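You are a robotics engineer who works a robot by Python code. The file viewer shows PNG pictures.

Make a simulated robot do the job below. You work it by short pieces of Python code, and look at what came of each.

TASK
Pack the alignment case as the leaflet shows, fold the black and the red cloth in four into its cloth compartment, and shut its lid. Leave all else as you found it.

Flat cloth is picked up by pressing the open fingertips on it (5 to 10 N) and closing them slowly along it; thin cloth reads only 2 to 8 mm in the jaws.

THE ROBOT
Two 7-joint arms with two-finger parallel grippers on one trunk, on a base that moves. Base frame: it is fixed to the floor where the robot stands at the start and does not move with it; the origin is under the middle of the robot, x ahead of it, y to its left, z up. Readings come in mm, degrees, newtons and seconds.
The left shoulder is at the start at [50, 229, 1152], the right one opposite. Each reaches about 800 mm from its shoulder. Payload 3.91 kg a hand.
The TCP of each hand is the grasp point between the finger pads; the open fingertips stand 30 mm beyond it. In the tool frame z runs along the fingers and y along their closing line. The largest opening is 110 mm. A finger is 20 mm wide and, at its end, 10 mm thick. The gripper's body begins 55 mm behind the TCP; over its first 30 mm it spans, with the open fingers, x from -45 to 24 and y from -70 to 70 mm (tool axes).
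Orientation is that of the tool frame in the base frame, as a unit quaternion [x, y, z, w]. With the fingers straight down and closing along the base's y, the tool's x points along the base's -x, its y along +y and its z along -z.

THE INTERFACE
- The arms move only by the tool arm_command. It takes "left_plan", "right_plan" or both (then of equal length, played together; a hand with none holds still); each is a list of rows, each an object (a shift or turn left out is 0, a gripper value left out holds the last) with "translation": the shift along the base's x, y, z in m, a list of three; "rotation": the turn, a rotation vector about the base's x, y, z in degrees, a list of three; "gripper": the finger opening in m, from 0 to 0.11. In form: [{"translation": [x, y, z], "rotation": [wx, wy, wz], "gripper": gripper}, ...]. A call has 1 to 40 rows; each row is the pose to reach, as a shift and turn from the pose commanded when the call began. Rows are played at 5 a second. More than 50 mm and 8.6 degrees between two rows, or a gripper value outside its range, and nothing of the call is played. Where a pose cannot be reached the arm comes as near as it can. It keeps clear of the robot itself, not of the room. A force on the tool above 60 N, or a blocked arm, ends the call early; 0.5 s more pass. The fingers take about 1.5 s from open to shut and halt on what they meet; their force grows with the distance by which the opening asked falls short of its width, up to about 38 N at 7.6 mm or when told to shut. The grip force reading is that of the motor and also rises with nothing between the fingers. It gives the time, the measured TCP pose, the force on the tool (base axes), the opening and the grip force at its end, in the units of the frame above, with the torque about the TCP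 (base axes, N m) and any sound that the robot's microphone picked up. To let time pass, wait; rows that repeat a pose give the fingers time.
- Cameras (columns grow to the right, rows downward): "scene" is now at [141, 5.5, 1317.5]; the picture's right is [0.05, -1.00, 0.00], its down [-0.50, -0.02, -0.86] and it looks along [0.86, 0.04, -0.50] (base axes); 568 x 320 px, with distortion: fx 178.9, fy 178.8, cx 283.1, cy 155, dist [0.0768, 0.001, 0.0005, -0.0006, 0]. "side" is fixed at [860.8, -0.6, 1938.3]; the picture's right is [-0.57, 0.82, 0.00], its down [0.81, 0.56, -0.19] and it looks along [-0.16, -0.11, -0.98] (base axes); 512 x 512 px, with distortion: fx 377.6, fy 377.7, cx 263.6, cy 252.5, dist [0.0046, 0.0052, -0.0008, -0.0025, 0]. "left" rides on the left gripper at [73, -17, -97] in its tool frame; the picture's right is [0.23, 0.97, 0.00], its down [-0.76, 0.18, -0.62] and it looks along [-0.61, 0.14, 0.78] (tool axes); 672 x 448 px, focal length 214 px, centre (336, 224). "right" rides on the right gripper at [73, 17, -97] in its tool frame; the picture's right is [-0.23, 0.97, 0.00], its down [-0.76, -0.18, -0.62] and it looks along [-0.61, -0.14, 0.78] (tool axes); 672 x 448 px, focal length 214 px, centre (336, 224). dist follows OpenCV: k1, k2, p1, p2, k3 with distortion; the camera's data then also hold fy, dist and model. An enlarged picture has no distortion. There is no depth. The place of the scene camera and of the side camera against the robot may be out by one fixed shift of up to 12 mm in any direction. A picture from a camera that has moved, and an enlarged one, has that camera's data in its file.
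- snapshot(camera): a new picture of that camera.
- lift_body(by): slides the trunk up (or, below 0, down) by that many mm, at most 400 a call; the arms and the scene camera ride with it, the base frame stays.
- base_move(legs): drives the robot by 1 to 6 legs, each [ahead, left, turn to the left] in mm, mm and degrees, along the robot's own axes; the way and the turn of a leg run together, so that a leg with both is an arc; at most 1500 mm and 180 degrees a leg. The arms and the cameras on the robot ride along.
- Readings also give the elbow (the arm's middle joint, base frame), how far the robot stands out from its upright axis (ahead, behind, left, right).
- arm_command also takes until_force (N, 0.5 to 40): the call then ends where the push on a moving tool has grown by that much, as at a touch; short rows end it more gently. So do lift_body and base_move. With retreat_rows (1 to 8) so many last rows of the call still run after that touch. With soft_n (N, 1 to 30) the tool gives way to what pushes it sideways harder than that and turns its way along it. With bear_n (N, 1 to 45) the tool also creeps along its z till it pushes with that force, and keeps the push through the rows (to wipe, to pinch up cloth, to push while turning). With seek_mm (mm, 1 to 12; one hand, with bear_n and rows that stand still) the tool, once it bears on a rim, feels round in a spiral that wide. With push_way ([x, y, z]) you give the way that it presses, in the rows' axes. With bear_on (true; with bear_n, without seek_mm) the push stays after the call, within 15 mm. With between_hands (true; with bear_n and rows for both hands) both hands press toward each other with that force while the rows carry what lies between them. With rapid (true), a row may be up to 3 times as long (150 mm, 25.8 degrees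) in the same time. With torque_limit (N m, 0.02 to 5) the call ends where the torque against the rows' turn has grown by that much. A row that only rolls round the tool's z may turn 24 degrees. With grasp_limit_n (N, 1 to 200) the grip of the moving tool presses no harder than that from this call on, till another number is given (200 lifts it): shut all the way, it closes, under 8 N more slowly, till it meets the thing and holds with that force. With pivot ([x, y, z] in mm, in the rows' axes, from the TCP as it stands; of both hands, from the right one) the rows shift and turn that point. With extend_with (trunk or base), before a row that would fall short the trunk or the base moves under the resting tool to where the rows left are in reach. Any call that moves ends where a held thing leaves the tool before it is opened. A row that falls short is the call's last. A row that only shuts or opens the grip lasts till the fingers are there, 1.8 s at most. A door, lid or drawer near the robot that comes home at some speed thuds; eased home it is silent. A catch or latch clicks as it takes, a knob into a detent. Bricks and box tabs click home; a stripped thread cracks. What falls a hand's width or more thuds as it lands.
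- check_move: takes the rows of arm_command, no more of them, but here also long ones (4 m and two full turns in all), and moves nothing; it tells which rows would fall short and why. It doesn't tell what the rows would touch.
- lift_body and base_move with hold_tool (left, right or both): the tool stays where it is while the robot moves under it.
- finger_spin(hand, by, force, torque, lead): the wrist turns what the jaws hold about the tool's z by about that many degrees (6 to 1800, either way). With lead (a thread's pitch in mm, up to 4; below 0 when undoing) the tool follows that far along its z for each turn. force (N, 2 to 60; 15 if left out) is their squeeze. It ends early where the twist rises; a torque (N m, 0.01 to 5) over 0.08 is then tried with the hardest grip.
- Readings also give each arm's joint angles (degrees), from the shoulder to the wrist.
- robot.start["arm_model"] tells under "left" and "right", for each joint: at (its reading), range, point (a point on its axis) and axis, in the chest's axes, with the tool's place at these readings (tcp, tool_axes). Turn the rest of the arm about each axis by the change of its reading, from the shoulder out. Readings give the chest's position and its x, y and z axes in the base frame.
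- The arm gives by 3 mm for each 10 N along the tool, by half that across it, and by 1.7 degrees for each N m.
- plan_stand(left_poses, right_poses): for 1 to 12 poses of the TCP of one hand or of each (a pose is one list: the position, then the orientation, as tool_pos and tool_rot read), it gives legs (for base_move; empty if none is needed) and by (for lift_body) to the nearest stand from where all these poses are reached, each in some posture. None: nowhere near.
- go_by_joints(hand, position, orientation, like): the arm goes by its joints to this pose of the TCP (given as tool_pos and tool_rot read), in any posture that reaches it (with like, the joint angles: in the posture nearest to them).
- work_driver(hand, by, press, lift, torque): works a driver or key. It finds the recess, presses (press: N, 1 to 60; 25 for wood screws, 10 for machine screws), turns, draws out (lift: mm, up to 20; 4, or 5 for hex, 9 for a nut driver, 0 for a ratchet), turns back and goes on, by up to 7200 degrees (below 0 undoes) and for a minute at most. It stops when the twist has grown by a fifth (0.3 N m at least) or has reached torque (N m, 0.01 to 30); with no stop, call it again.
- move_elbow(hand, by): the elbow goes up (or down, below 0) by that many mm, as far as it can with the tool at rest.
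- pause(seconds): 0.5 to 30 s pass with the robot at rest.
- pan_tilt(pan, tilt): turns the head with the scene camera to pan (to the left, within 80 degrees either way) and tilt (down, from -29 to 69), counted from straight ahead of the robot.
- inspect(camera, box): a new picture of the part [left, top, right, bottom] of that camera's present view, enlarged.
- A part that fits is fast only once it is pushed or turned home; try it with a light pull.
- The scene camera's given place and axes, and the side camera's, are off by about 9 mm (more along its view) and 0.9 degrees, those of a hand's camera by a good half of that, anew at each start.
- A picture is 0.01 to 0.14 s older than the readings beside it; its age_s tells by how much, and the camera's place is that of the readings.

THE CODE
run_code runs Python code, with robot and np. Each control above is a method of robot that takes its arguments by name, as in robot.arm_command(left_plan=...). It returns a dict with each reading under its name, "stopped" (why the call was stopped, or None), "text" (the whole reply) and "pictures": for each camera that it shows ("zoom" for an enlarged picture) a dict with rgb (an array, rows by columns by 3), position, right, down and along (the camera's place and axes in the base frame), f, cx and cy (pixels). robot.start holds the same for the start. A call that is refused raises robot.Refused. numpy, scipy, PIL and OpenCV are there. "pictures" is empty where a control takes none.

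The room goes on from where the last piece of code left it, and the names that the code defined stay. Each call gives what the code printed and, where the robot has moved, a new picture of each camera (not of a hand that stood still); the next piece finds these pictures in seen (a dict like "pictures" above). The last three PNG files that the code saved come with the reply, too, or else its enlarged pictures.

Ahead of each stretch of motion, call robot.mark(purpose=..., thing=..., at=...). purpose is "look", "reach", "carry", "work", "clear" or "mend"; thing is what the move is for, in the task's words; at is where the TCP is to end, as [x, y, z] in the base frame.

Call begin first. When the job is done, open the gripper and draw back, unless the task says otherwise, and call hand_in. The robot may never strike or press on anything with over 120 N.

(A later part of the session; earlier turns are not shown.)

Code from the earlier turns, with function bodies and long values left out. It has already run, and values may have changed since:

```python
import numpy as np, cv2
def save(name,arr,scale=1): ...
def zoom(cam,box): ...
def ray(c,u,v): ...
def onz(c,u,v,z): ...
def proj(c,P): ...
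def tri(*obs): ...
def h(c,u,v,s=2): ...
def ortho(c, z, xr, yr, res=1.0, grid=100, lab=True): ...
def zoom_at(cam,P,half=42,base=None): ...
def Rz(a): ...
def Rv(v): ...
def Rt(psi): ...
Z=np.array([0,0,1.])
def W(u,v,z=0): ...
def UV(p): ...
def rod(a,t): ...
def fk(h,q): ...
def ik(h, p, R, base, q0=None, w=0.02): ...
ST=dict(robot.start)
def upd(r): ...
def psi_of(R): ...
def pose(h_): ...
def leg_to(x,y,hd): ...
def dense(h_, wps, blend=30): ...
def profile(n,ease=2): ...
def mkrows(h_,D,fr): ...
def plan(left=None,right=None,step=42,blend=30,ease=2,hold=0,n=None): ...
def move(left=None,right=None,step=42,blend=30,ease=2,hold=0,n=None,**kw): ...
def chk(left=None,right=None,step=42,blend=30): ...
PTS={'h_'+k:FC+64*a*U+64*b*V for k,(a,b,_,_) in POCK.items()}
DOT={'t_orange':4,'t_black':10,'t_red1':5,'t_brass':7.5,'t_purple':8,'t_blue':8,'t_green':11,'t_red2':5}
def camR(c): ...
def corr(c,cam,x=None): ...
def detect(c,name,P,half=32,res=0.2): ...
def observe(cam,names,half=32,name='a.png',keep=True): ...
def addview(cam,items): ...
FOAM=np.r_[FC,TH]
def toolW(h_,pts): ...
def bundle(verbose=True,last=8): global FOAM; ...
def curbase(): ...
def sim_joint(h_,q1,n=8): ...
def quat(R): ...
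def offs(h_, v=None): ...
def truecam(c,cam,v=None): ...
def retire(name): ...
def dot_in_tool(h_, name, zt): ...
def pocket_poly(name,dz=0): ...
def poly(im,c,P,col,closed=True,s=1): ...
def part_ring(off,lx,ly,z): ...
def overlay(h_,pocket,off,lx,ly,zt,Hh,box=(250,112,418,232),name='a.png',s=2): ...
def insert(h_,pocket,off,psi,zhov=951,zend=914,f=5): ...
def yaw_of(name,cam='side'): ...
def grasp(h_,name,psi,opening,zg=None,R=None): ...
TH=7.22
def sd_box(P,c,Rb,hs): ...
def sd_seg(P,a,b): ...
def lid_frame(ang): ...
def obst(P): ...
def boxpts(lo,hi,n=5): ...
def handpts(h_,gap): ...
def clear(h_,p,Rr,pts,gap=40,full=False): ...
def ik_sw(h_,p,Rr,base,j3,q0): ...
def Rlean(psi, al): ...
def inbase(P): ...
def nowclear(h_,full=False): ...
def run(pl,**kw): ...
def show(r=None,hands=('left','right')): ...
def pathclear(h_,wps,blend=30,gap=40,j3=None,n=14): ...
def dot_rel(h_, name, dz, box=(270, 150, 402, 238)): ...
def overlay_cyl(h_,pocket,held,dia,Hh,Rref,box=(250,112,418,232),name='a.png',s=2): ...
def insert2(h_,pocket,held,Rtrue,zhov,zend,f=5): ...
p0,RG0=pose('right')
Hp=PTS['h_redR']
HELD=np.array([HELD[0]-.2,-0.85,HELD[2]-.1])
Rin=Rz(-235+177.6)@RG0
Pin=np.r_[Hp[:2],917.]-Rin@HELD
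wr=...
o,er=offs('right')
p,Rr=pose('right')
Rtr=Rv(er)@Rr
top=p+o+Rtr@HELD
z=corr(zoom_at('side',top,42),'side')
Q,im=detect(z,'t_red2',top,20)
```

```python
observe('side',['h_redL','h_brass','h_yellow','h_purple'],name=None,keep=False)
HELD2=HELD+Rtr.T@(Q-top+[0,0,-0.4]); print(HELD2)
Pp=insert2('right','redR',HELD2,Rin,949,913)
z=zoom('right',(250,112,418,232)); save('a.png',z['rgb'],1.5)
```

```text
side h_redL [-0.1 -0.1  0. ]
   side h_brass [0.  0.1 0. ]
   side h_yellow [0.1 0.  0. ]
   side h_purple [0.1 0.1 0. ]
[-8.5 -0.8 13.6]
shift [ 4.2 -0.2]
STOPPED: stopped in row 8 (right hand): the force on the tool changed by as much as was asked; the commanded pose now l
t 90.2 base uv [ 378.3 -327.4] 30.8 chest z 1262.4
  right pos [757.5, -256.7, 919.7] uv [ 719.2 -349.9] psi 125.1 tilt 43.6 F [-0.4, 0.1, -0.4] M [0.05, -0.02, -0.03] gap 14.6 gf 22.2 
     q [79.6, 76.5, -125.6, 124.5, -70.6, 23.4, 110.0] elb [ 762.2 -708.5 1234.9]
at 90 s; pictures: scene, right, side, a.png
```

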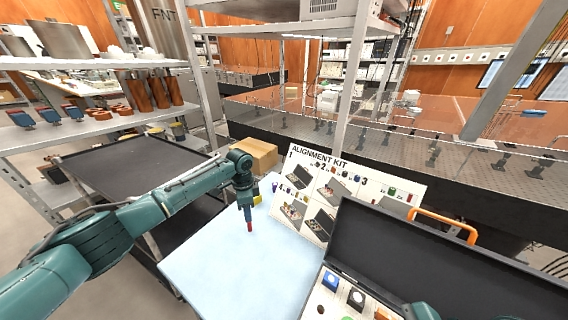

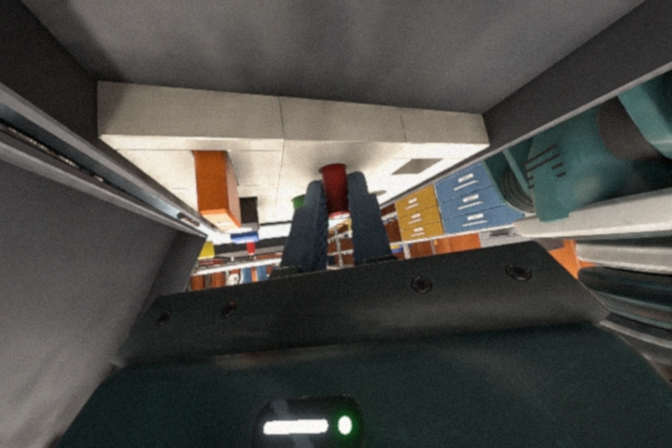

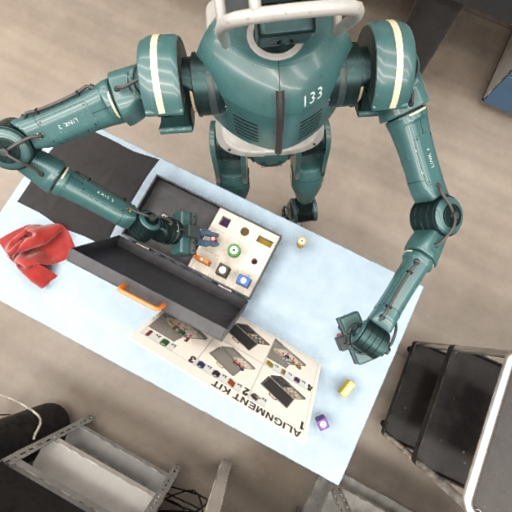

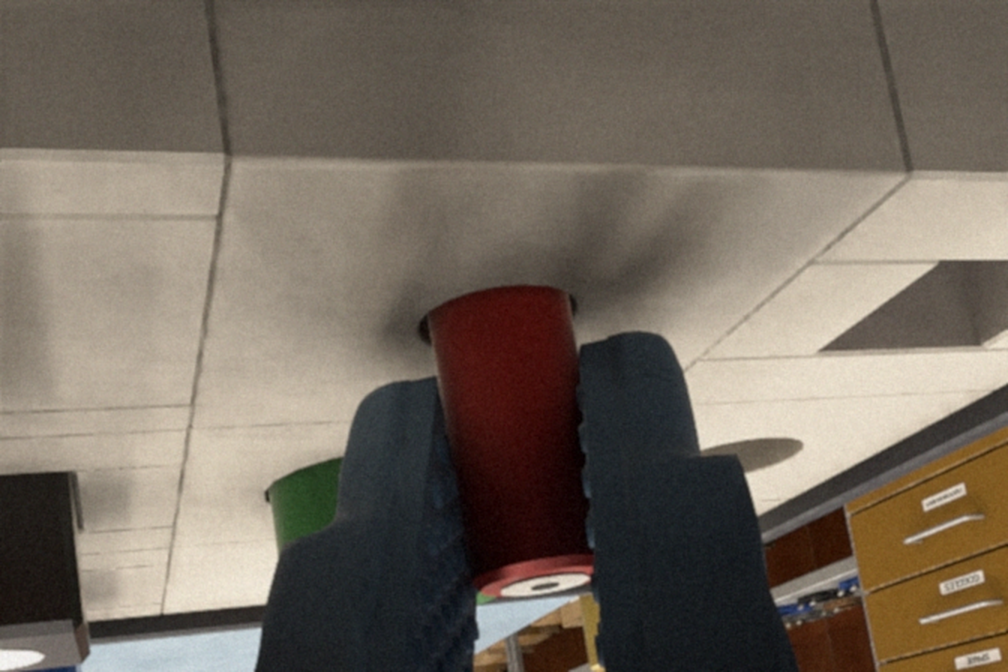

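```python
p0,Rr0=pose('right')
robot.mark(purpose='clear',thing='red pin',at=[float(x) for x in W(780,-530,1120)])
move(right=[(None,None,30)],n=1)
observe('left',['t_red1','t_brass','t_purple'],name=None); bundle(False,1); o,er=offs('left'); print(o,PTS['t_red1'])
P=np.r_[PTS['t_red1'][:2],917.]-o
wr=[(p0+W(5,-22,55),Rr0,32),(W(730,-450,1060),Rlean(-190,15),50),(W(750,-500,1100),-90,60),(W(770,-530,1120),15,70)]
wl=[(P+[0,0,30],-35,38),(P,-35,34)]
pathclear('right',wr,50,50,j3=-100,n=10); chk(left=wl,right=wr,blend=50)
```

```text
left t_red1 [-1.2 -1.8  0. ]
left 90.8 [0.8, 1.36, 0.12, 0.07, -0.04, 0.04] res [0.0]
[0.9 1.5 0.1] [766.7 191.1 909.5]
    [ 719.9 -351.1  919.2] 0 [  57.   78. -100.  124.  -75.   29.  112.] {'body-lid': 24, 'finger-table': 32, 'cam-lid': 38}
    [ 726.3 -399.7 1005. ] 0 [  77.   90. -100.  134.  -75.   56.  108.] {'cam-lid': 53, 'body-lid': 63, 'flange-lid': 83}
    [ 729.6 -443.2 1052.5] 0 [  93.   91. -100.  139.  -79.   82.   98.] {'cam-lid': 64, 'cam-handle': 97, 'body-lid': 106}
    [ 735.1 -462.8 1070.3] 1 [  98.   91. -100.  141.  -79.   90.   72.] {'cam-lid': 73, 'cam-handle': 87, 'finger-lid': 122}
    [ 741.1 -477.7 1082.2] 7 [ 102.   93. -100.  141.  -80.   95.   41.] {'cam-lid': 93, 'cam-handle': 95, 'body-lid': 102}
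    [ 747.  -492.5 1094. ] 14 [ 106.   97. -100.  141.  -81.   98.    8.] {'finger-lid': 95, 'body-lid': 101, 'cam-lid': 128}
    [ 752.8 -504.2 1102.8] 15 [ 110.  101. -100.  141.  -81.  100.  -25.] {'finger-lid': 93, 'body-lid': 108, 'body-handle': 127}
    [ 758.6 -512.8 1108.6] 10 [ 112.  103. -100.  141.  -82.  101.  -57.] {'finger-lid': 93, 'body-lid': 110, 'body-handle': 129}
    [ 764.3 -521.4 1114.3] 5 [ 114.  104. -100.  141.  -82.  103.  -89.] {'finger-lid': 102, 'body-lid': 123, 'body-handle': 136}
    [ 770. -530. 1120.] 0 [ 116.  106. -100.  141.  -83.  105. -121.] {'finger-lid': 107, 'body-lid': 125, 'finger-handle': 149}
38 rows: right hand would fall short: row 20, 21, 22, 23, 24, 25, 26, 27 (row 20: joint 4 at its end (1 is at the shoulder); short by 5.0 mm and 8.0 degrees; another posture of the arm reaches the last pose; with extend_with the robot looks for a place from which the rows are in reach)
at 91 s; pictures: scene, right, side, 321_zoom.png, 322_zoom.png
```

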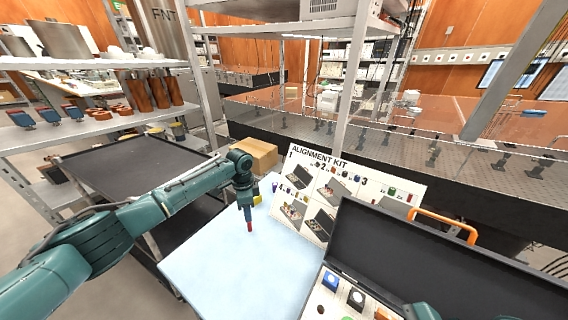

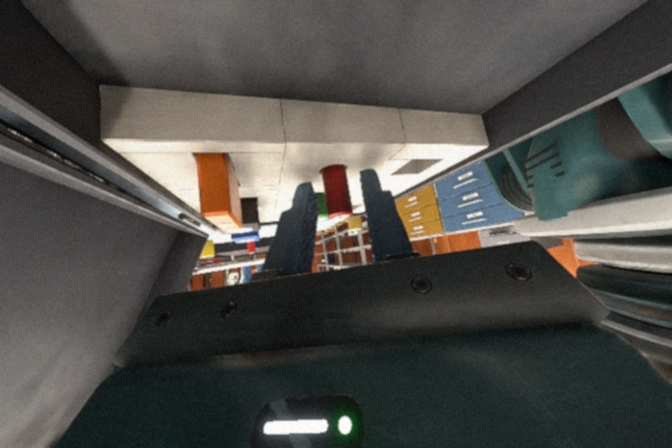

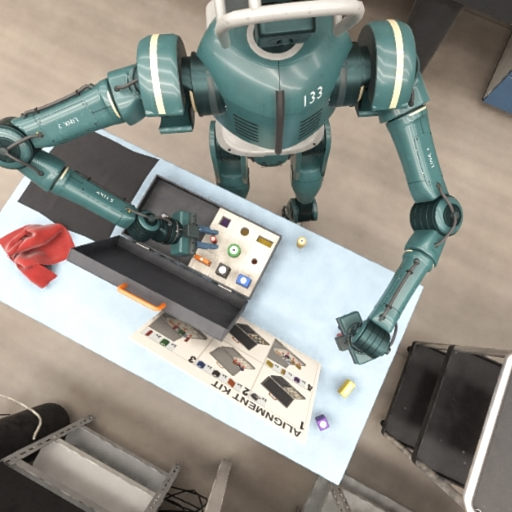

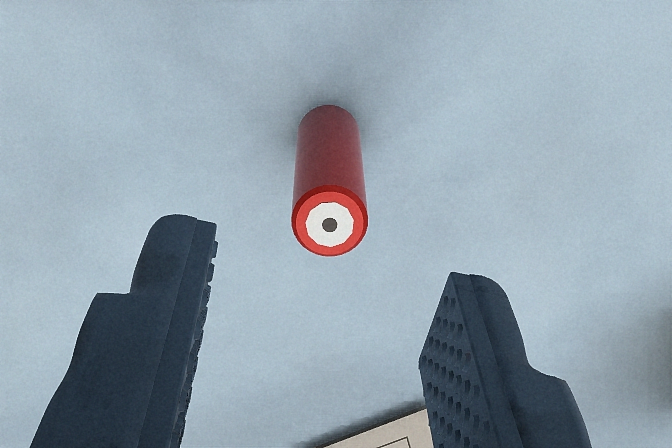

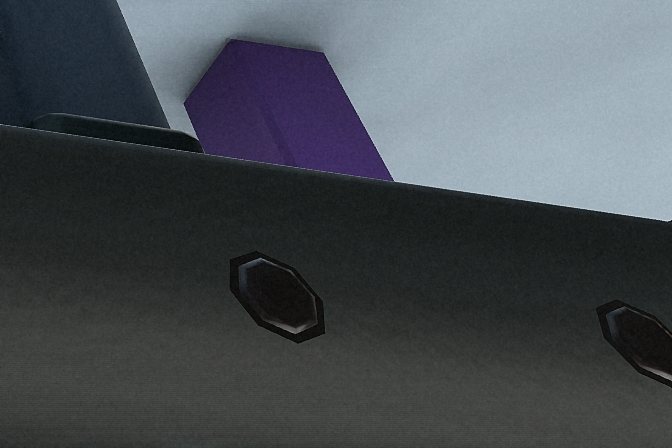

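```python
wr=[(p0+W(5,-22,55),Rr0,32),(W(760,-430,1060),Rlean(-200,18),40),(W(815,-490,1140),-150,45)]
pathclear('right',wr,50,45,j3=-100,n=7); chk(left=wl,right=wr,blend=50)
robot.mark(purpose='reach',thing='red pin',at=[float(x) for x in P])
move(left=wl,right=wr,blend=50); show()
zt=pose('left')[0][2]+o[2]-PTS['t_red1'][2]
q_,z=dot_in_tool('left','t_red1',zt); print(q_); save('a.png',z['rgb'])
```

```text
[ 719.9 -351.1  919.2] 0 [  57.   78. -100.  124.  -75.   29.  112.] {'body-lid': 24, 'finger-table': 32, 'cam-lid': 38}
    [ 730.  -381.3  988.5] 0 [  71.   89. -100.  131.  -72.   45.  112.] {'body-lid': 47, 'cam-lid': 52, 'wrist-lid': 67}
    [ 744.7 -405.2 1023.6] 0 [  84.   89. -100.  132.  -74.   64.  108.] {'cam-lid': 43, 'body-lid': 58, 'flange-lid': 78}
    [ 759.9 -428.7 1057.8] 0 [  94.   87. -100.  133.  -76.   81.  103.] {'cam-lid': 45, 'body-lid': 73, 'cam-handle': 79}
    [ 777.8 -449.4 1085.9] 0 [ 102.   88. -100.  132.  -76.   90.   86.] {'cam-lid': 74, 'cam-handle': 75, 'finger-lid': 89}
    [ 796.3 -469.6 1112.9] 0 [ 109.   90. -100.  132.  -78.   97.   68.] {'finger-lid': 83, 'cam-handle': 97, 'body-lid': 107}
    [ 815. -490. 1140.] 0 [ 116.   92. -100.  131.  -80.  102.   48.] {'finger-lid': 67, 'finger-handle': 108, 'body-lid': 122}
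17 rows: every row is in reach
t 94.6 base uv [ 378.3 -327.4] 30.8 chest z 1262.5
  left pos [766.0, 189.1, 916.7] uv [783.7  91.3] psi -34.9 tilt 0.3 F [-0.4, 0.0, 0.1] M [0.0, -0.07, 0.01] gap 33.3 gf 0.0 
     q [62.2, 19.5, -67.9, 61.2, 61.5, -87.6, -35.9] elb [ 485.3  107.  1129.8]
  right pos [870.6, -384.0, 1140.7] uv [ 815.4 -490.4] psi -149.9 tilt 0.4 F [-0.5, -0.4, -0.4] M [0.04, -0.05, 0.0] gap 43.7 gf 0.0 
     q [106.9, 92.8, -91.2, 131.5, -80.0, 101.9, 47.7] elb [ 700. -761. 1264.]
[0.1 0.4 7.3]
at 95 s; pictures: scene, right, left, side, a.png
```

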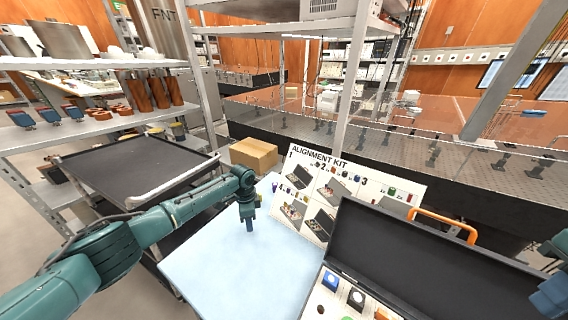

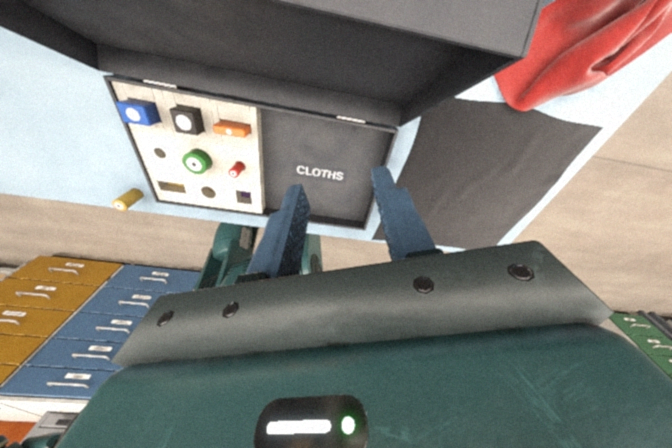

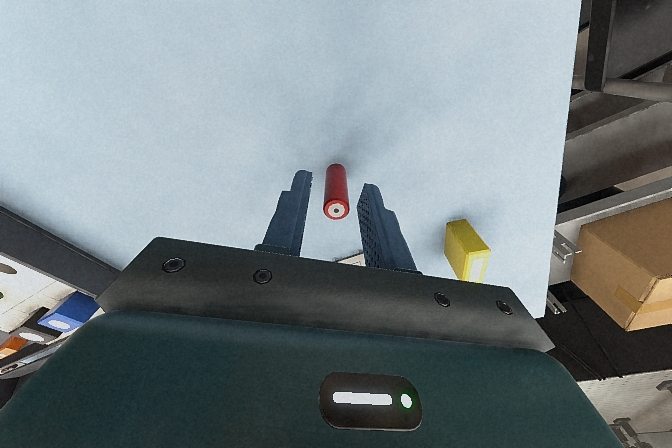

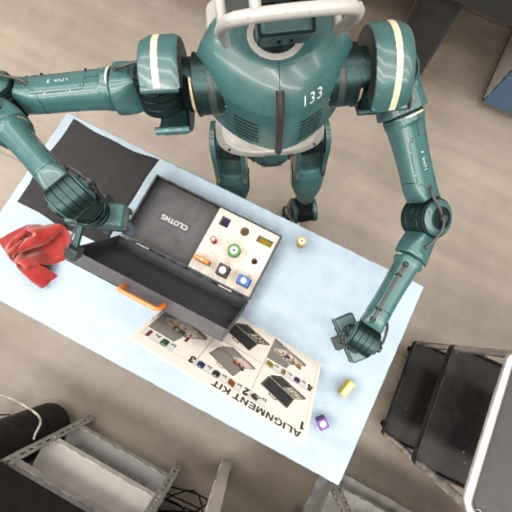

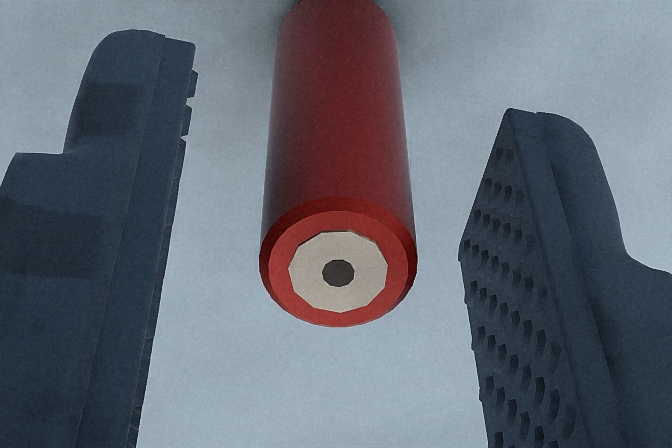

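```python
move(left=[(None,None,0)],n=1,grasp_limit_n=25); print(ST['left_finger_gap'])
q2,z=dot_in_tool('left','t_red1',zt); print(q2); HELD=q_ if q2 is None else q2
p0,RG0=pose('left'); Hp=PTS['h_redL']; Rin=Rz(-5)@RG0
robot.mark(purpose='carry',thing='red pin',at=[float(Hp[0]),float(Hp[1]),923.])
move(left=[(p0+[0,-5,58],RG0),(np.r_[Hp[:2]+[-3,40],980],Rin),(np.r_[Hp[:2]-[1.5,.5],968],Rin)],blend=35); show(hands=['left'])
observe('left',['h_redL','h_brass','h_purple','h_yellow'],half=28,name='b.png'); bundle(False,1); print(offs('left'))
c=overlay_cyl('left','redL',HELD,15.5,52,RG0)
```

```text
14.6
None
t 98.6 base uv [ 378.3 -327.4] 30.8 chest z 1262.9
  left pos [728.4, -119.7, 967.9] uv [ 707.6 -210.3] psi -40.2 tilt 0.3 F [-0.4, 0.1, -0.4] M [-0.01, -0.05, 0.01] gap 14.6 gf 24.8 
     q [59.3, 2.6, -79.1, 96.9, 60.2, -101.7, 9.8] elb [ 533.9   29.2 1108.1]
   left h_brass [-1.9 -0.9  0. ]
   left h_purple [-2.1 -0.8  0. ]
   left h_yellow [-1.7 -0.7  0. ]
left 98.6 [1.25, 0.69, -0.22, -0.02, -0.08, 0.13] res [0.1, 0.0, 0.0]
(array([ 1.5,  0.8, -0.1]), array([-0. , -0.1,  0.1]))
at 99 s; pictures: scene, left, side, b.png, a.png
```

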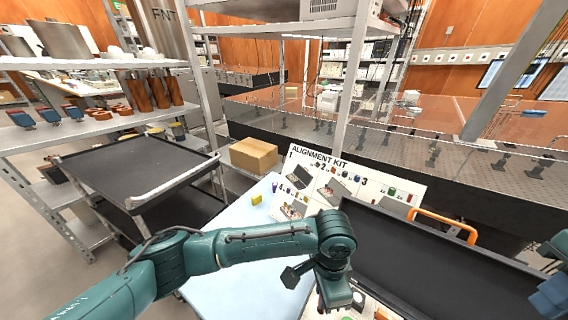

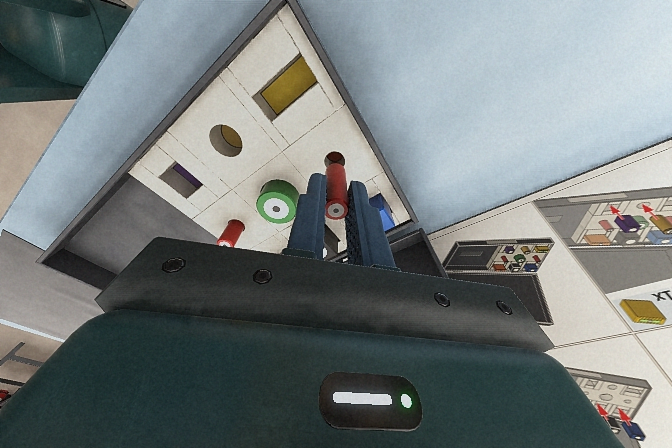

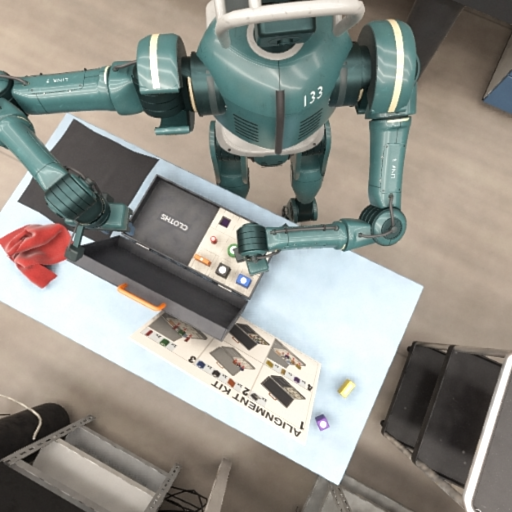

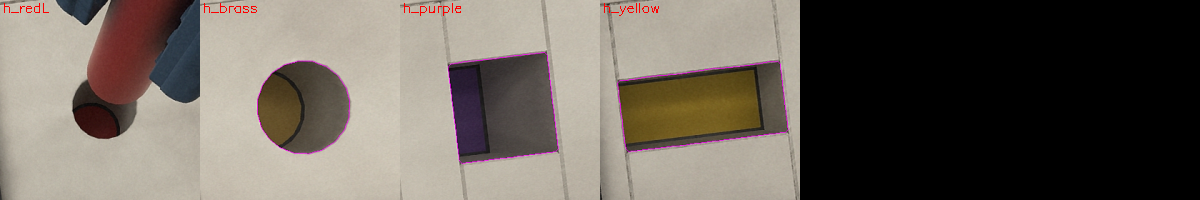

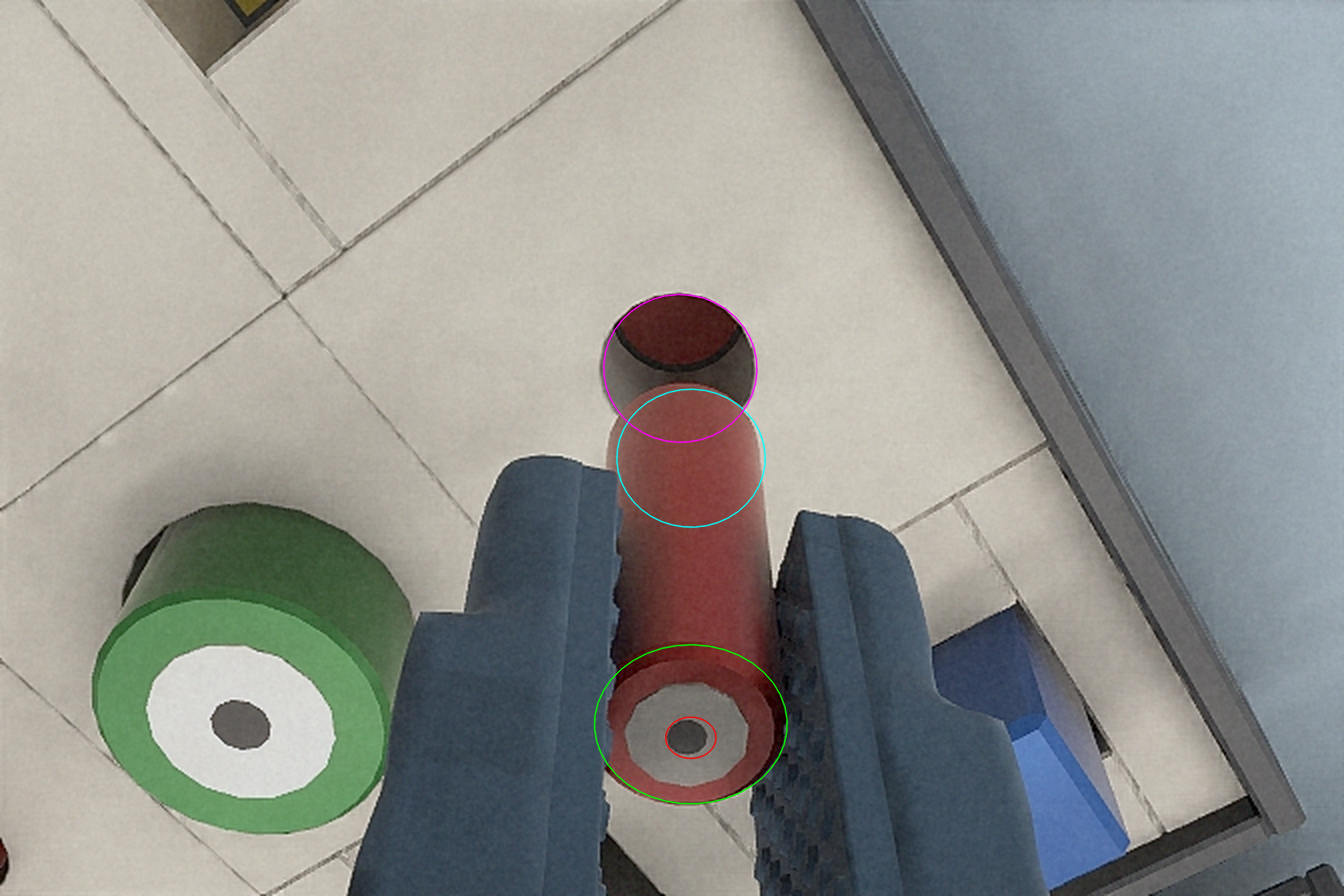

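```python
Pp=insert2('left','redL',(0.5,-0.25,HELD[2]),Rin,951,916)
z=zoom('left',(250,112,418,232)); save('a.png',z['rgb'])
L1=corr(zoom('side',[270,335,390,455]),'side'); save('b.png',L1['rgb'],2)
observe('scene',['t_purple'],name=None)
L2=corr(zoom('scene',[235,135,345,250]),'scene'); save('c.png',L2['rgb'],2)
```

```text
shift [ 0.4 -0.9]
STOPPED: stopped in row 8 (left hand): the force on the tool changed by as much as was asked; the commanded pose now li
t 101.7 base uv [ 378.3 -327.4] 30.8 chest z 1262.8
  left pos [728.6, -121.2, 924.1] uv [ 707.6 -211.8] psi -40.2 tilt 0.3 F [-0.4, 0.1, 0.6] M [0.01, -0.07, 0.01] gap 14.6 gf 25.2 
     q [55.9, 2.8, -82.4, 93.4, 56.3, -96.7, 7.7] elb [ 523.9   24.2 1091. ]
   scene t_purple [-0.8  0.3  0. ]
at 102 s; pictures: scene, left, side, a.png, b.png, c.png
```

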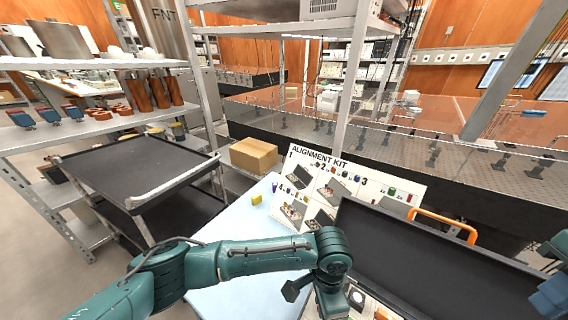

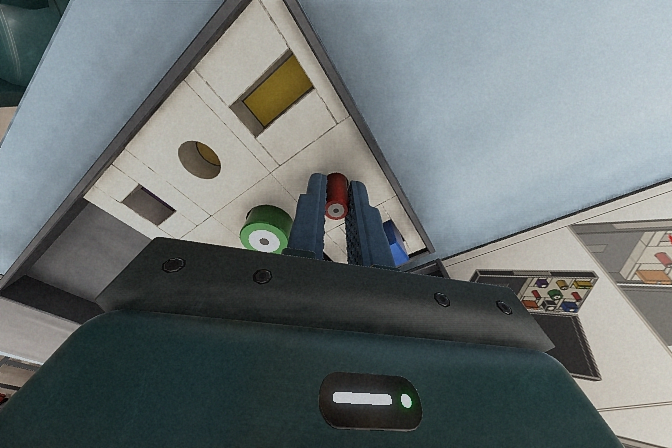

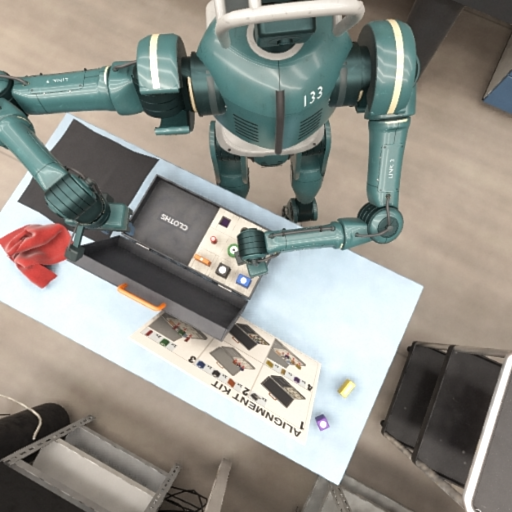

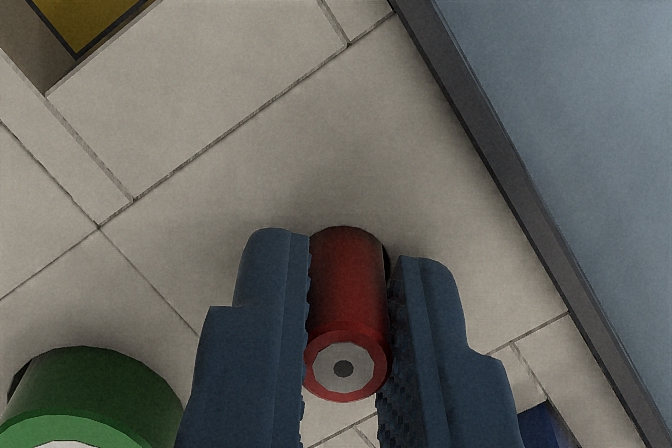

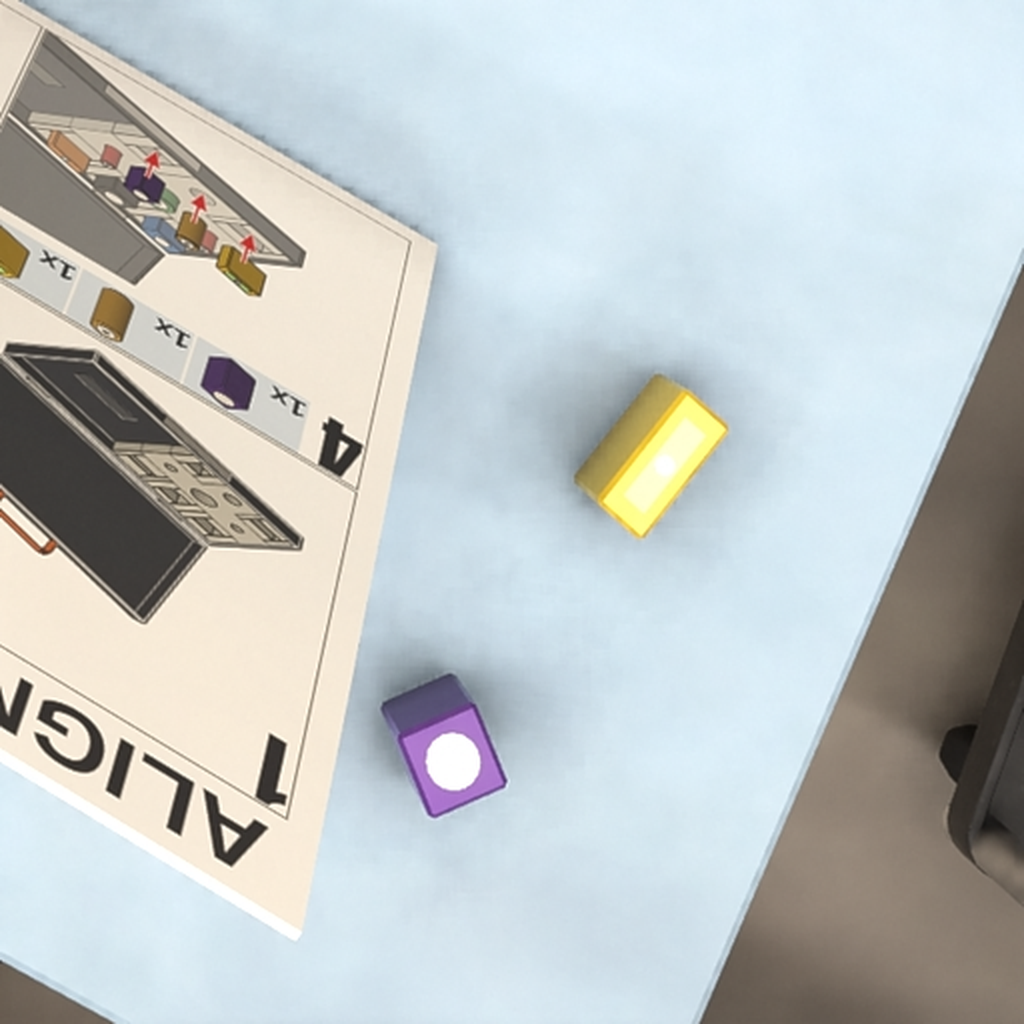

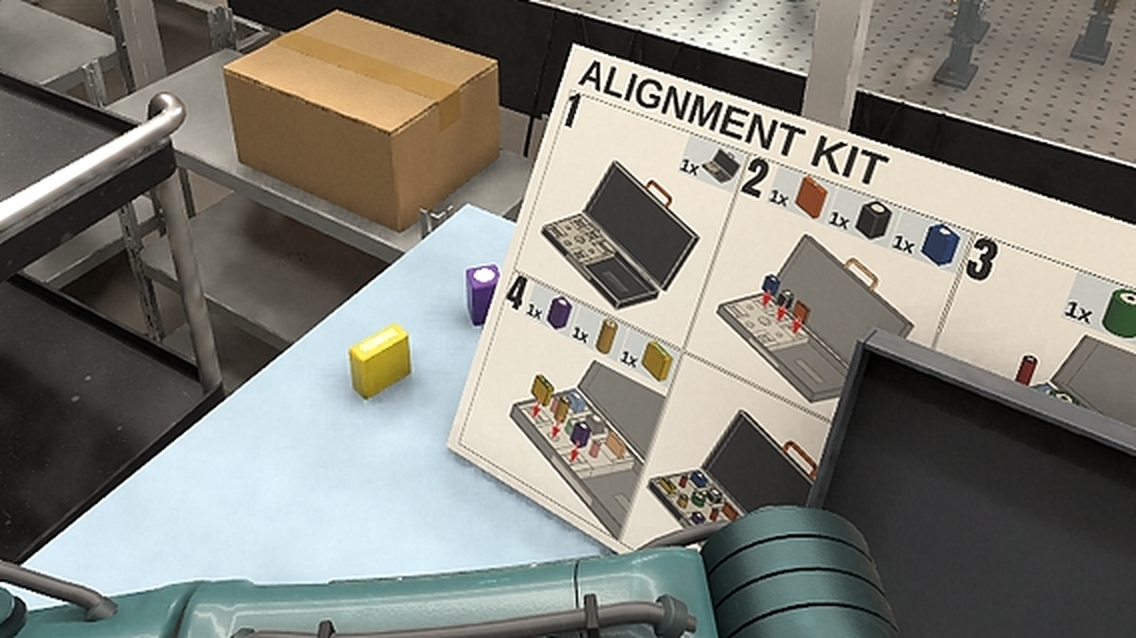

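```python
LTL,e1=tri(h(L1,302,932),h(L2,573,43)); LBL,e2=tri(h(L1,438,246),h(L2,446,443)); print(UV(LTL),e1,UV(LBL),e2)
PTS['t_yellow'],e3=tri(h(L1,666,464),h(L2,379,343)); print(PTS['t_yellow'],UV(PTS['t_yellow']),e3,UV(PTS['t_purple']))
DOT['t_yellow']=3.5
LTR=W(1004,-348.6,1121)
_ob=obst
def obst(P):
    d=_ob(P); el=(LTL-LBL)/np.linalg.norm(LTL-LBL); vl=(LTL-LTR)/np.linalg.norm(LTL-LTR); vl=vl-el*(vl@el); vl/=np.linalg.norm(vl)
    d['leaf']=sd_box(P,(LTL+LBL)/2-211*vl,np.array([el,vl,np.cross(el,vl)]).T,np.array([np.linalg.norm(LTL-LBL)/2,211,3])); return d
for bu,bv,bh in[(420,-220,0),(400,-200,-10)]:
  b=W(bu,bv); base=(b[0],b[1],TH+bh,1262); print(bu,bv,bh)
  for n,p,Rr in[('purple%d'%a,np.r_[PTS['t_purple'][:2],892]-22*Rlean(-33,a)[:,2],Rlean(-33,a)) for a in(0,12,18)]+[('purple_in',np.r_[PTS['h_purple'][:2],921],Rlean(TH-90,12)),('yellow',np.r_[PTS['t_yellow'][:2],914],Rt(-6)),('yellow_in',np.r_[PTS['h_yellow'][:2],921],Rt(TH-90)),('brass',np.r_[PTS['t_brass'][:2],915],Rt(-60)),('brass_in',np.r_[PTS['h_brass'][:2],921],Rt(TH-90))]:
    q,e,pts=ik_sw('left',p,Rr,base,-70,[60,20,-70,70,60,-90,-20]); print('  ',n,round(e,1),q,UV(pts[3]),clear('left',p,Rr,pts,44))
```

```text
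[1023.2   72.7 1123.3] [0.2, 0.2] [874.1  79.9 865.1] [0.4, 0.4]
[872.7 275.6 896.1] [900.4 163.7 896.1] [0.2, 0.2] [1006.5  141.3  899.6]
420 -220 0
   purple0 0.0 [ 65.6  35.4 -70.   47.3  71.9 -80.5 -30.3] [ 712.8  173.4 1159.4] {'body-leaf': 6, 'wrist-leaf': 16, 'fore-leaf': 22}
   purple12 0.0 [ 62.2  44.3 -70.   58.2  79.4 -69.2 -29.9] [ 681.1  212.  1158.5] {'body-leaf': 12, 'finger-table': 24, 'flange-leaf': 41}
   purple18 0.0 [ 60.4  47.9 -70.   61.9  83.4 -62.9 -31.2] [ 666.1  226.5 1158.3] {'body-leaf': 17, 'finger-table': 23, 'flange-leaf': 47}
   purple_in 0.0 [  21.4   -4.3  -70.   109.1   23.7 -107.1   -9.5] [588.8 -33.1 978.1] {'finger-table': 32, 'fore-table': 74, 'body-table': 112}
   yellow 0.0 [ 56.3  58.  -70.   82.9  73.9 -78.8  10.1] [ 623.5  262.  1167.6] {'body-leaf': 23, 'finger-table': 26, 'finger-leaf': 48}
   yellow_in 0.4 [  33.9   15.7  -77.3  124.7   39.9 -112.     2.2] [ 643.    73.9 1012.3] {'finger-table': 33, 'fore-table': 108, 'body-table': 118}
   brass 1.4 [  18.5   33.5  -70.5  141.    30.9 -112.    16.9] [ 561.6  164.2 1009. ] {'finger-table': 27, 'fore-table': 105, 'body-table': 112}
   brass_in 0.4 [  35.9    3.8  -79.8  114.1   39.3 -112.     4.5] [ 654.8    9.8 1012.3] {'finger-table': 33, 'fore-table': 108, 'body-table': 118}
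400 -200 -10
   purple0 0.0 [ 62.1  49.4 -70.   57.   75.9 -78.9 -24.4] [ 719.   202.7 1166.7] {'body-leaf': 6, 'wrist-leaf': 16, 'fore-leaf': 22}
   purple12 0.0 [ 58.3  57.5 -70.   66.2  82.8 -65.8 -24.7] [ 689.   236.9 1172.1] {'body-leaf': 12, 'finger-table': 24, 'flange-leaf': 41}
   purple18 0.0 [ 56.2  61.  -70.   69.5  86.7 -58.7 -26.3] [ 674.7  250.1 1174.7] {'body-leaf': 17, 'finger-table': 23, 'flange-leaf': 47}
   purple_in 0.0 [  29.3    1.7  -70.   109.5   30.8 -103.2    1.6] [642.7 -20.1 994.6] {'finger-table': 32, 'fore-table': 91, 'body-table': 112}
   yellow 0.0 [ 52.   70.3 -70.   88.6  77.9 -73.7  14.6] [ 637.7  280.5 1192. ] {'body-leaf': 23, 'finger-table': 26, 'finger-leaf': 48}
   yellow_in 0.1 [  32.2   19.6  -72.5  125.7   39.8 -112.     6.8] [ 665.6   73.1 1012.7] {'finger-table': 33, 'fore-table': 109, 'body-table': 118}
   brass 5.6 [  19.6   36.3  -70.   141.    33.3 -110.3   26.4] [ 610.7  166.3 1018.3] {'finger-table': 27, 'body-table': 112, 'fore-table': 114}
   brass_in 0.2 [  35.4    8.   -74.8  114.6   39.5 -112.     8.4] [ 674.     8.4 1012.6] {'finger-table': 33, 'fore-table': 109, 'body-table': 118}
at 102 s; pictures: none, as the robot has not moved
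```

```python
p0,_=pose('left')
robot.mark(purpose='clear',thing='red pin',at=[float(x) for x in W(610,110,1020)])
move(left=[(None,None,28)],n=1)
move(left=[(p0+[0,0,60],None,30),(W(610,110,1020),-5,46)],blend=35)
Rp=Rlean(-33,20); Pp=np.r_[PTS['t_purple'][:2],893]-22*Rp[:,2]
robot.mark(purpose='reach',thing='purple block',at=[float(x) for x in Pp])
b=W(385,-230); r=upd(robot.base_move(legs=[leg_to(b[0],b[1],TH-3)])); print(r['stopped']); show(); print(nowclear('left'),nowclear('right'))
wl=[(W(900,150,1000),Rlean(-35,12),46),(Pp-55*Rp[:,2],Rp,46)]
pathclear('left',wl,40,46,n=8); chk(left=wl)
```

```text
None
t 107.5 base uv [ 382.9 -230.3] -2.5 chest z 1263.3
  left pos [812.9, 105.7, 1019.9] uv [819.7   2.7] psi -38.5 tilt 0.3 F [-0.3, 0.2, 0.1] M [-0.03, -0.05, 0.01] gap 47.0 gf 0.1 
     q [64.1, 55.7, -67.8, 110.6, 76.4, -95.3, 8.3] elb [ 628.3  233.7 1187.1]
  right pos [729.2, -522.6, 1140.3] uv [ 657.7 -610.1] psi 176.6 tilt 0.4 F [-0.4, -0.2, 0.2] M [0.03, -0.06, 0.0] gap 43.7 gf 0.0 
     q [106.8, 92.8, -91.3, 131.5, -80.1, 101.8, 47.8] elb [ 412.3 -771.9 1264. ]
{'finger-leaf': 75, 'body-leaf': 90, 'finger-table': 132} {'cam-lid': 213, 'finger-lid': 216, 'body-lid': 235}
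    [ 819.7    2.7 1019.9] 0 [ 64.  55. -68. 111.  76. -95.   8.] {'finger-leaf': 75, 'body-leaf': 90, 'finger-table': 132}
    [ 837.5   35.3 1015.5] 0 [ 64.  60. -68. 107.  77. -90.   2.] {'finger-leaf': 59, 'body-leaf': 76, 'flange-leaf': 120}
    [ 855.3   68.  1011.1] 0 [ 64.  63. -68. 103.  78. -86.  -4.] {'finger-leaf': 42, 'body-leaf': 68, 'flange-leaf': 108}
    [ 873.1  100.6 1006.7] 0 [ 63.  65. -68.  97.  80. -81. -11.] {'finger-leaf': 44, 'body-leaf': 63, 'flange-leaf': 99}
    [ 892.1  131.2 1001.6] 0 [ 63.  66. -68.  90.  82. -77. -18.] {'finger-leaf': 47, 'body-leaf': 66, 'flange-leaf': 97}
    [918.2 149.3 992.5] 0 [ 63.  63. -68.  82.  84. -74. -24.] {'finger-leaf': 38, 'body-leaf': 58, 'flange-leaf': 91}
    [951.5 155.  979.4] 0 [ 64.  59. -68.  72.  85. -70. -29.] {'finger-leaf': 39, 'body-leaf': 46, 'flange-leaf': 77}
    [986.4 158.3 965.4] 0 [ 64.  52. -68.  60.  87. -67. -35.] {'body-leaf': 31, 'finger-leaf': 55, 'flange-leaf': 68}
9 rows: every row is in reach
at 107 s; pictures: scene, right, left, side
```

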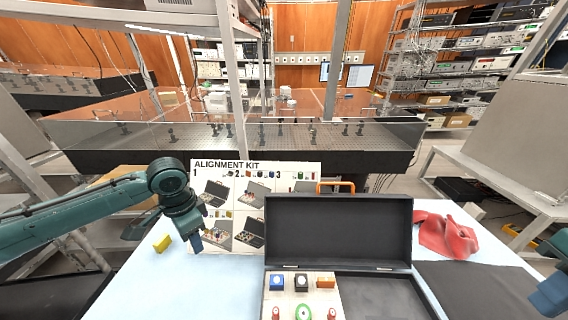

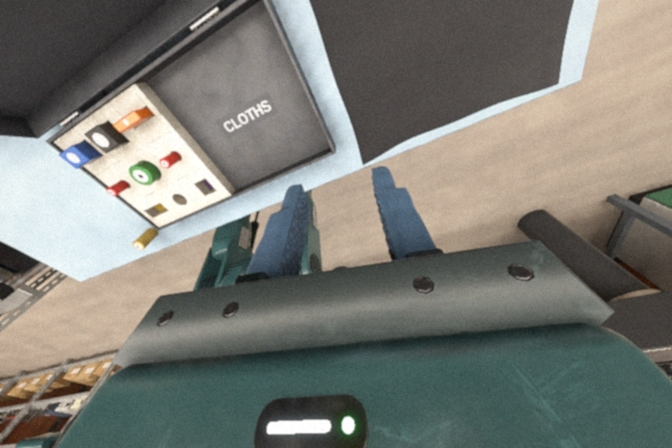

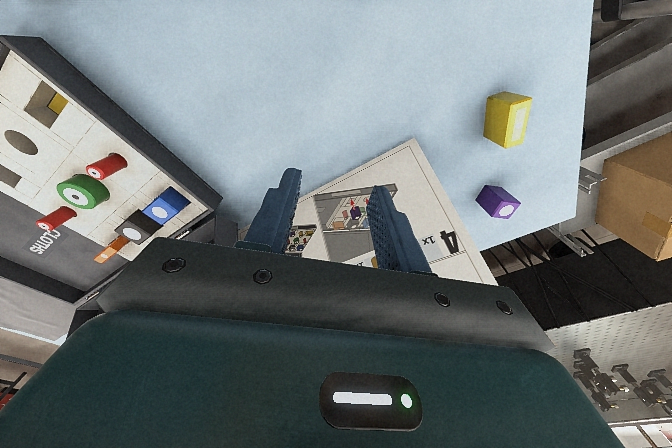

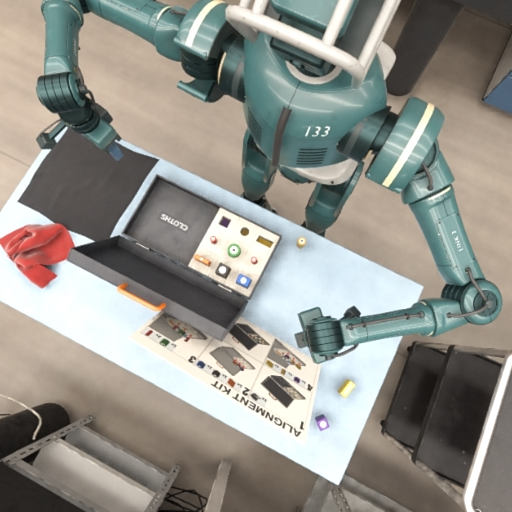

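```python
observe('left',['t_purple','h_brass','h_yellow'],name=None)
move(left=wl,blend=40); show(hands=['left']); print(nowclear('left'))
observe('left',['t_purple'],name='a.png'); bundle(False,2); print(offs('left'),PTS['t_purple'],PTS['t_yellow'])
p=PTS['t_purple']; z=truecam(zoom_at('left',p,70),'left'); save('b.png',ortho(z,p[2]-.5,(p[0]-30,p[0]+30),(p[1]-30,p[1]+30),0.1,10))
```

```text
left t_purple [-3.1 -2.6  0. ]
   left h_brass [-2.3 -0.8  0. ]
   left h_yellow [-2. -0.  0.]
t 109.7 base uv [ 382.9 -230.1] -2.6 chest z 1263.1
  left pos [958.8, 281.3, 965.8] uv [986.6 158.6] psi -33.1 tilt 20.1 F [-0.5, 0.3, -0.2] M [-0.04, -0.06, 0.01] gap 47.0 gf 0.1 
     q [61.3, 51.8, -61.7, 60.3, 84.0, -69.1, -35.4] elb [ 639.   220.3 1173.2]
{'body-leaf': 32, 'finger-leaf': 55, 'flange-leaf': 69}
   left t_purple [-3.1 -2.2  0. ]
left 107.5 [0.51, -0.47, 0.92, 0.15, -0.08, 0.15] res [0.0, 0.1, 0.1]
left 109.7 [1.48, 1.73, 0.5, 0.06, -0.08, 0.09] res [0.0]
(array([1.6, 1.9, 0.6]), array([ 0.1, -0.1,  0.1])) [980.2 266.3 899.4] [872.7 275.6 896.1]
at 110 s; pictures: scene, left, side, a.png, b.png
```

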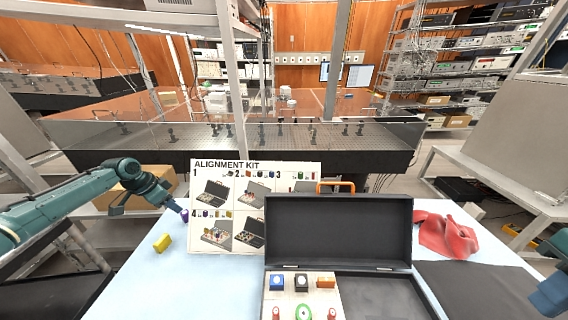

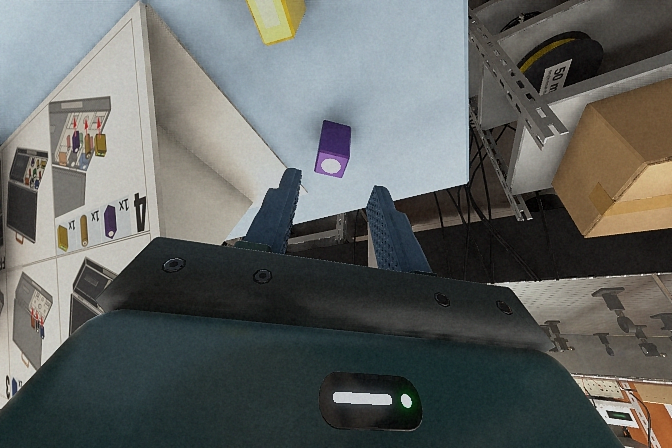

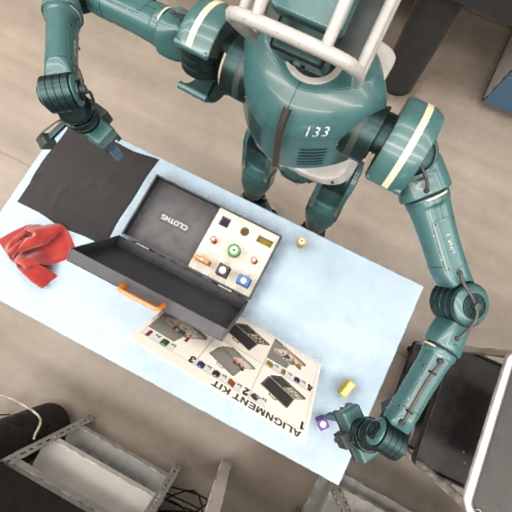

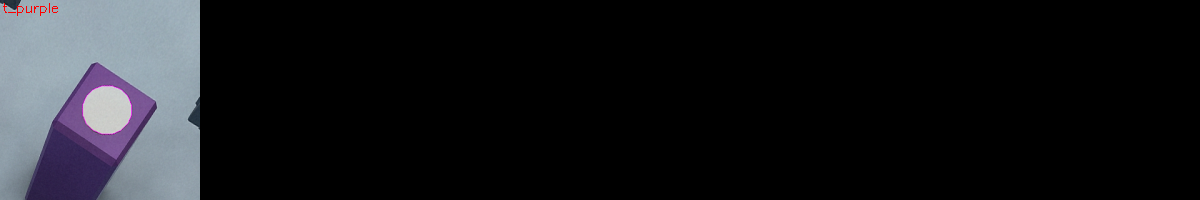

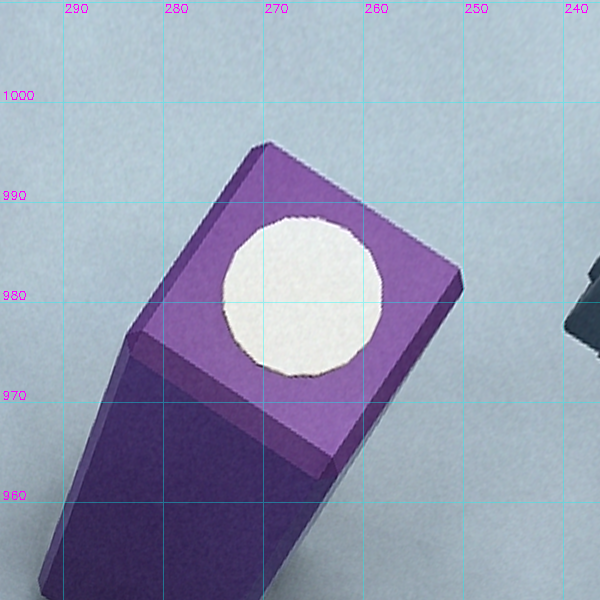

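```python
o,er=offs('left'); Rp=Rlean(-34,20); Pp=np.r_[PTS['t_purple'][:2],893]-22*Rp[:,2]-o
move(left=[(Pp,Rv(-er)@Rp,43)],step=20); print(nowclear('left'))
dz=PTS['t_purple'][2]-(pose('left')[0][2]+o[2]); q_,z=dot_rel('left','t_purple',dz); ex=Rp.T@(PTS['t_purple']-Pp-o); print(q_,ex); save('c.png',z['rgb'])
if q_ is not None and np.linalg.norm(q_-ex)<4:
    move(left=[(None,None,0)],n=1,grasp_limit_n=25); print(ST['left_finger_gap'])
    HELD=np.array([q_[0],-0.3,q_[2]]); p0,RG0=pose('left'); RG0=Rv(er)@RG0
    Rin=Rz(FOAM[3]-90-psi_of(RG0)[0])@RG0; Hp=PTS['h_purple']; Pin=Hp-Rin@HELD
    robot.mark(purpose='carry',thing='purple block',at=[float(Pin[0]),float(Pin[1]),920.])
    wl=[(p0+W(-22,18,70),RG0),(W(800,110,1000),Rlean(-50,20)),(W(660,-270,992),Rin),(np.r_[Pin[:2]-[1.5,.7],968],Rin)]
    pathclear('left',wl,45,26,n=10); chk(left=wl,blend=45)
```

```text
{'body-leaf': 17, 'finger-table': 22, 'flange-leaf': 50}
[-3.3 -0.9 15.4] [-2.2  0.  16. ]
25.2
    [998.6 143.9 912.9] 0 [ 58.  45. -62.  51.  83. -64. -40.] {'body-leaf': 16, 'finger-table': 23, 'flange-leaf': 48}
    [967.  156.8 977.5] 0 [ 60.  56. -62.  68.  85. -70. -33.] {'body-leaf': 48, 'finger-leaf': 55, 'flange-leaf': 77}
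    [893.7 137.6 990.9] 0 [ 55.  69. -62.  90.  88. -68. -30.] {'finger-leaf': 45, 'body-leaf': 75, 'finger-table': 101}
    [818.5 111.7 998. ] 0 [ 50.  80. -62. 109.  90. -63. -29.] {'finger-leaf': 77, 'finger-table': 108, 'body-leaf': 115}
    [777.5  48.9 998.7] 0 [ 48.  80. -62. 121.  84. -64. -21.] {'finger-leaf': 105, 'finger-table': 109, 'body-leaf': 122}
    [749.6 -26.8 997.1] 0 [ 47.  70. -62. 129.  76. -69. -12.] {'finger-table': 107, 'finger-leaf': 126, 'body-leaf': 140}
    [ 721.4 -103.4  995.5] 0 [ 46.  56. -62. 133.  67. -78.  -4.] {'finger-lid': 103, 'finger-table': 106, 'body-lid': 121}
    [ 693.2 -180.   993.9] 0 [ 42.  38. -62. 133.  59. -90.   0.] {'finger-table': 104, 'body-lid': 112, 'finger-lid': 112}
    [ 665.2 -256.5  991.3] 0 [  37.   19.  -62.  128.   50. -100.   -2.] {'finger-table': 102, 'fore-table': 125, 'body-lid': 130}
    [ 643.3 -330.6  968. ] 0 [  26.    2.  -62.  118.   33. -105.   -9.] {'finger-table': 78, 'fore-table': 84, 'body-lid': 139}
20 rows: every row is in reach
at 112 s; pictures: scene, left, side, c.png
```

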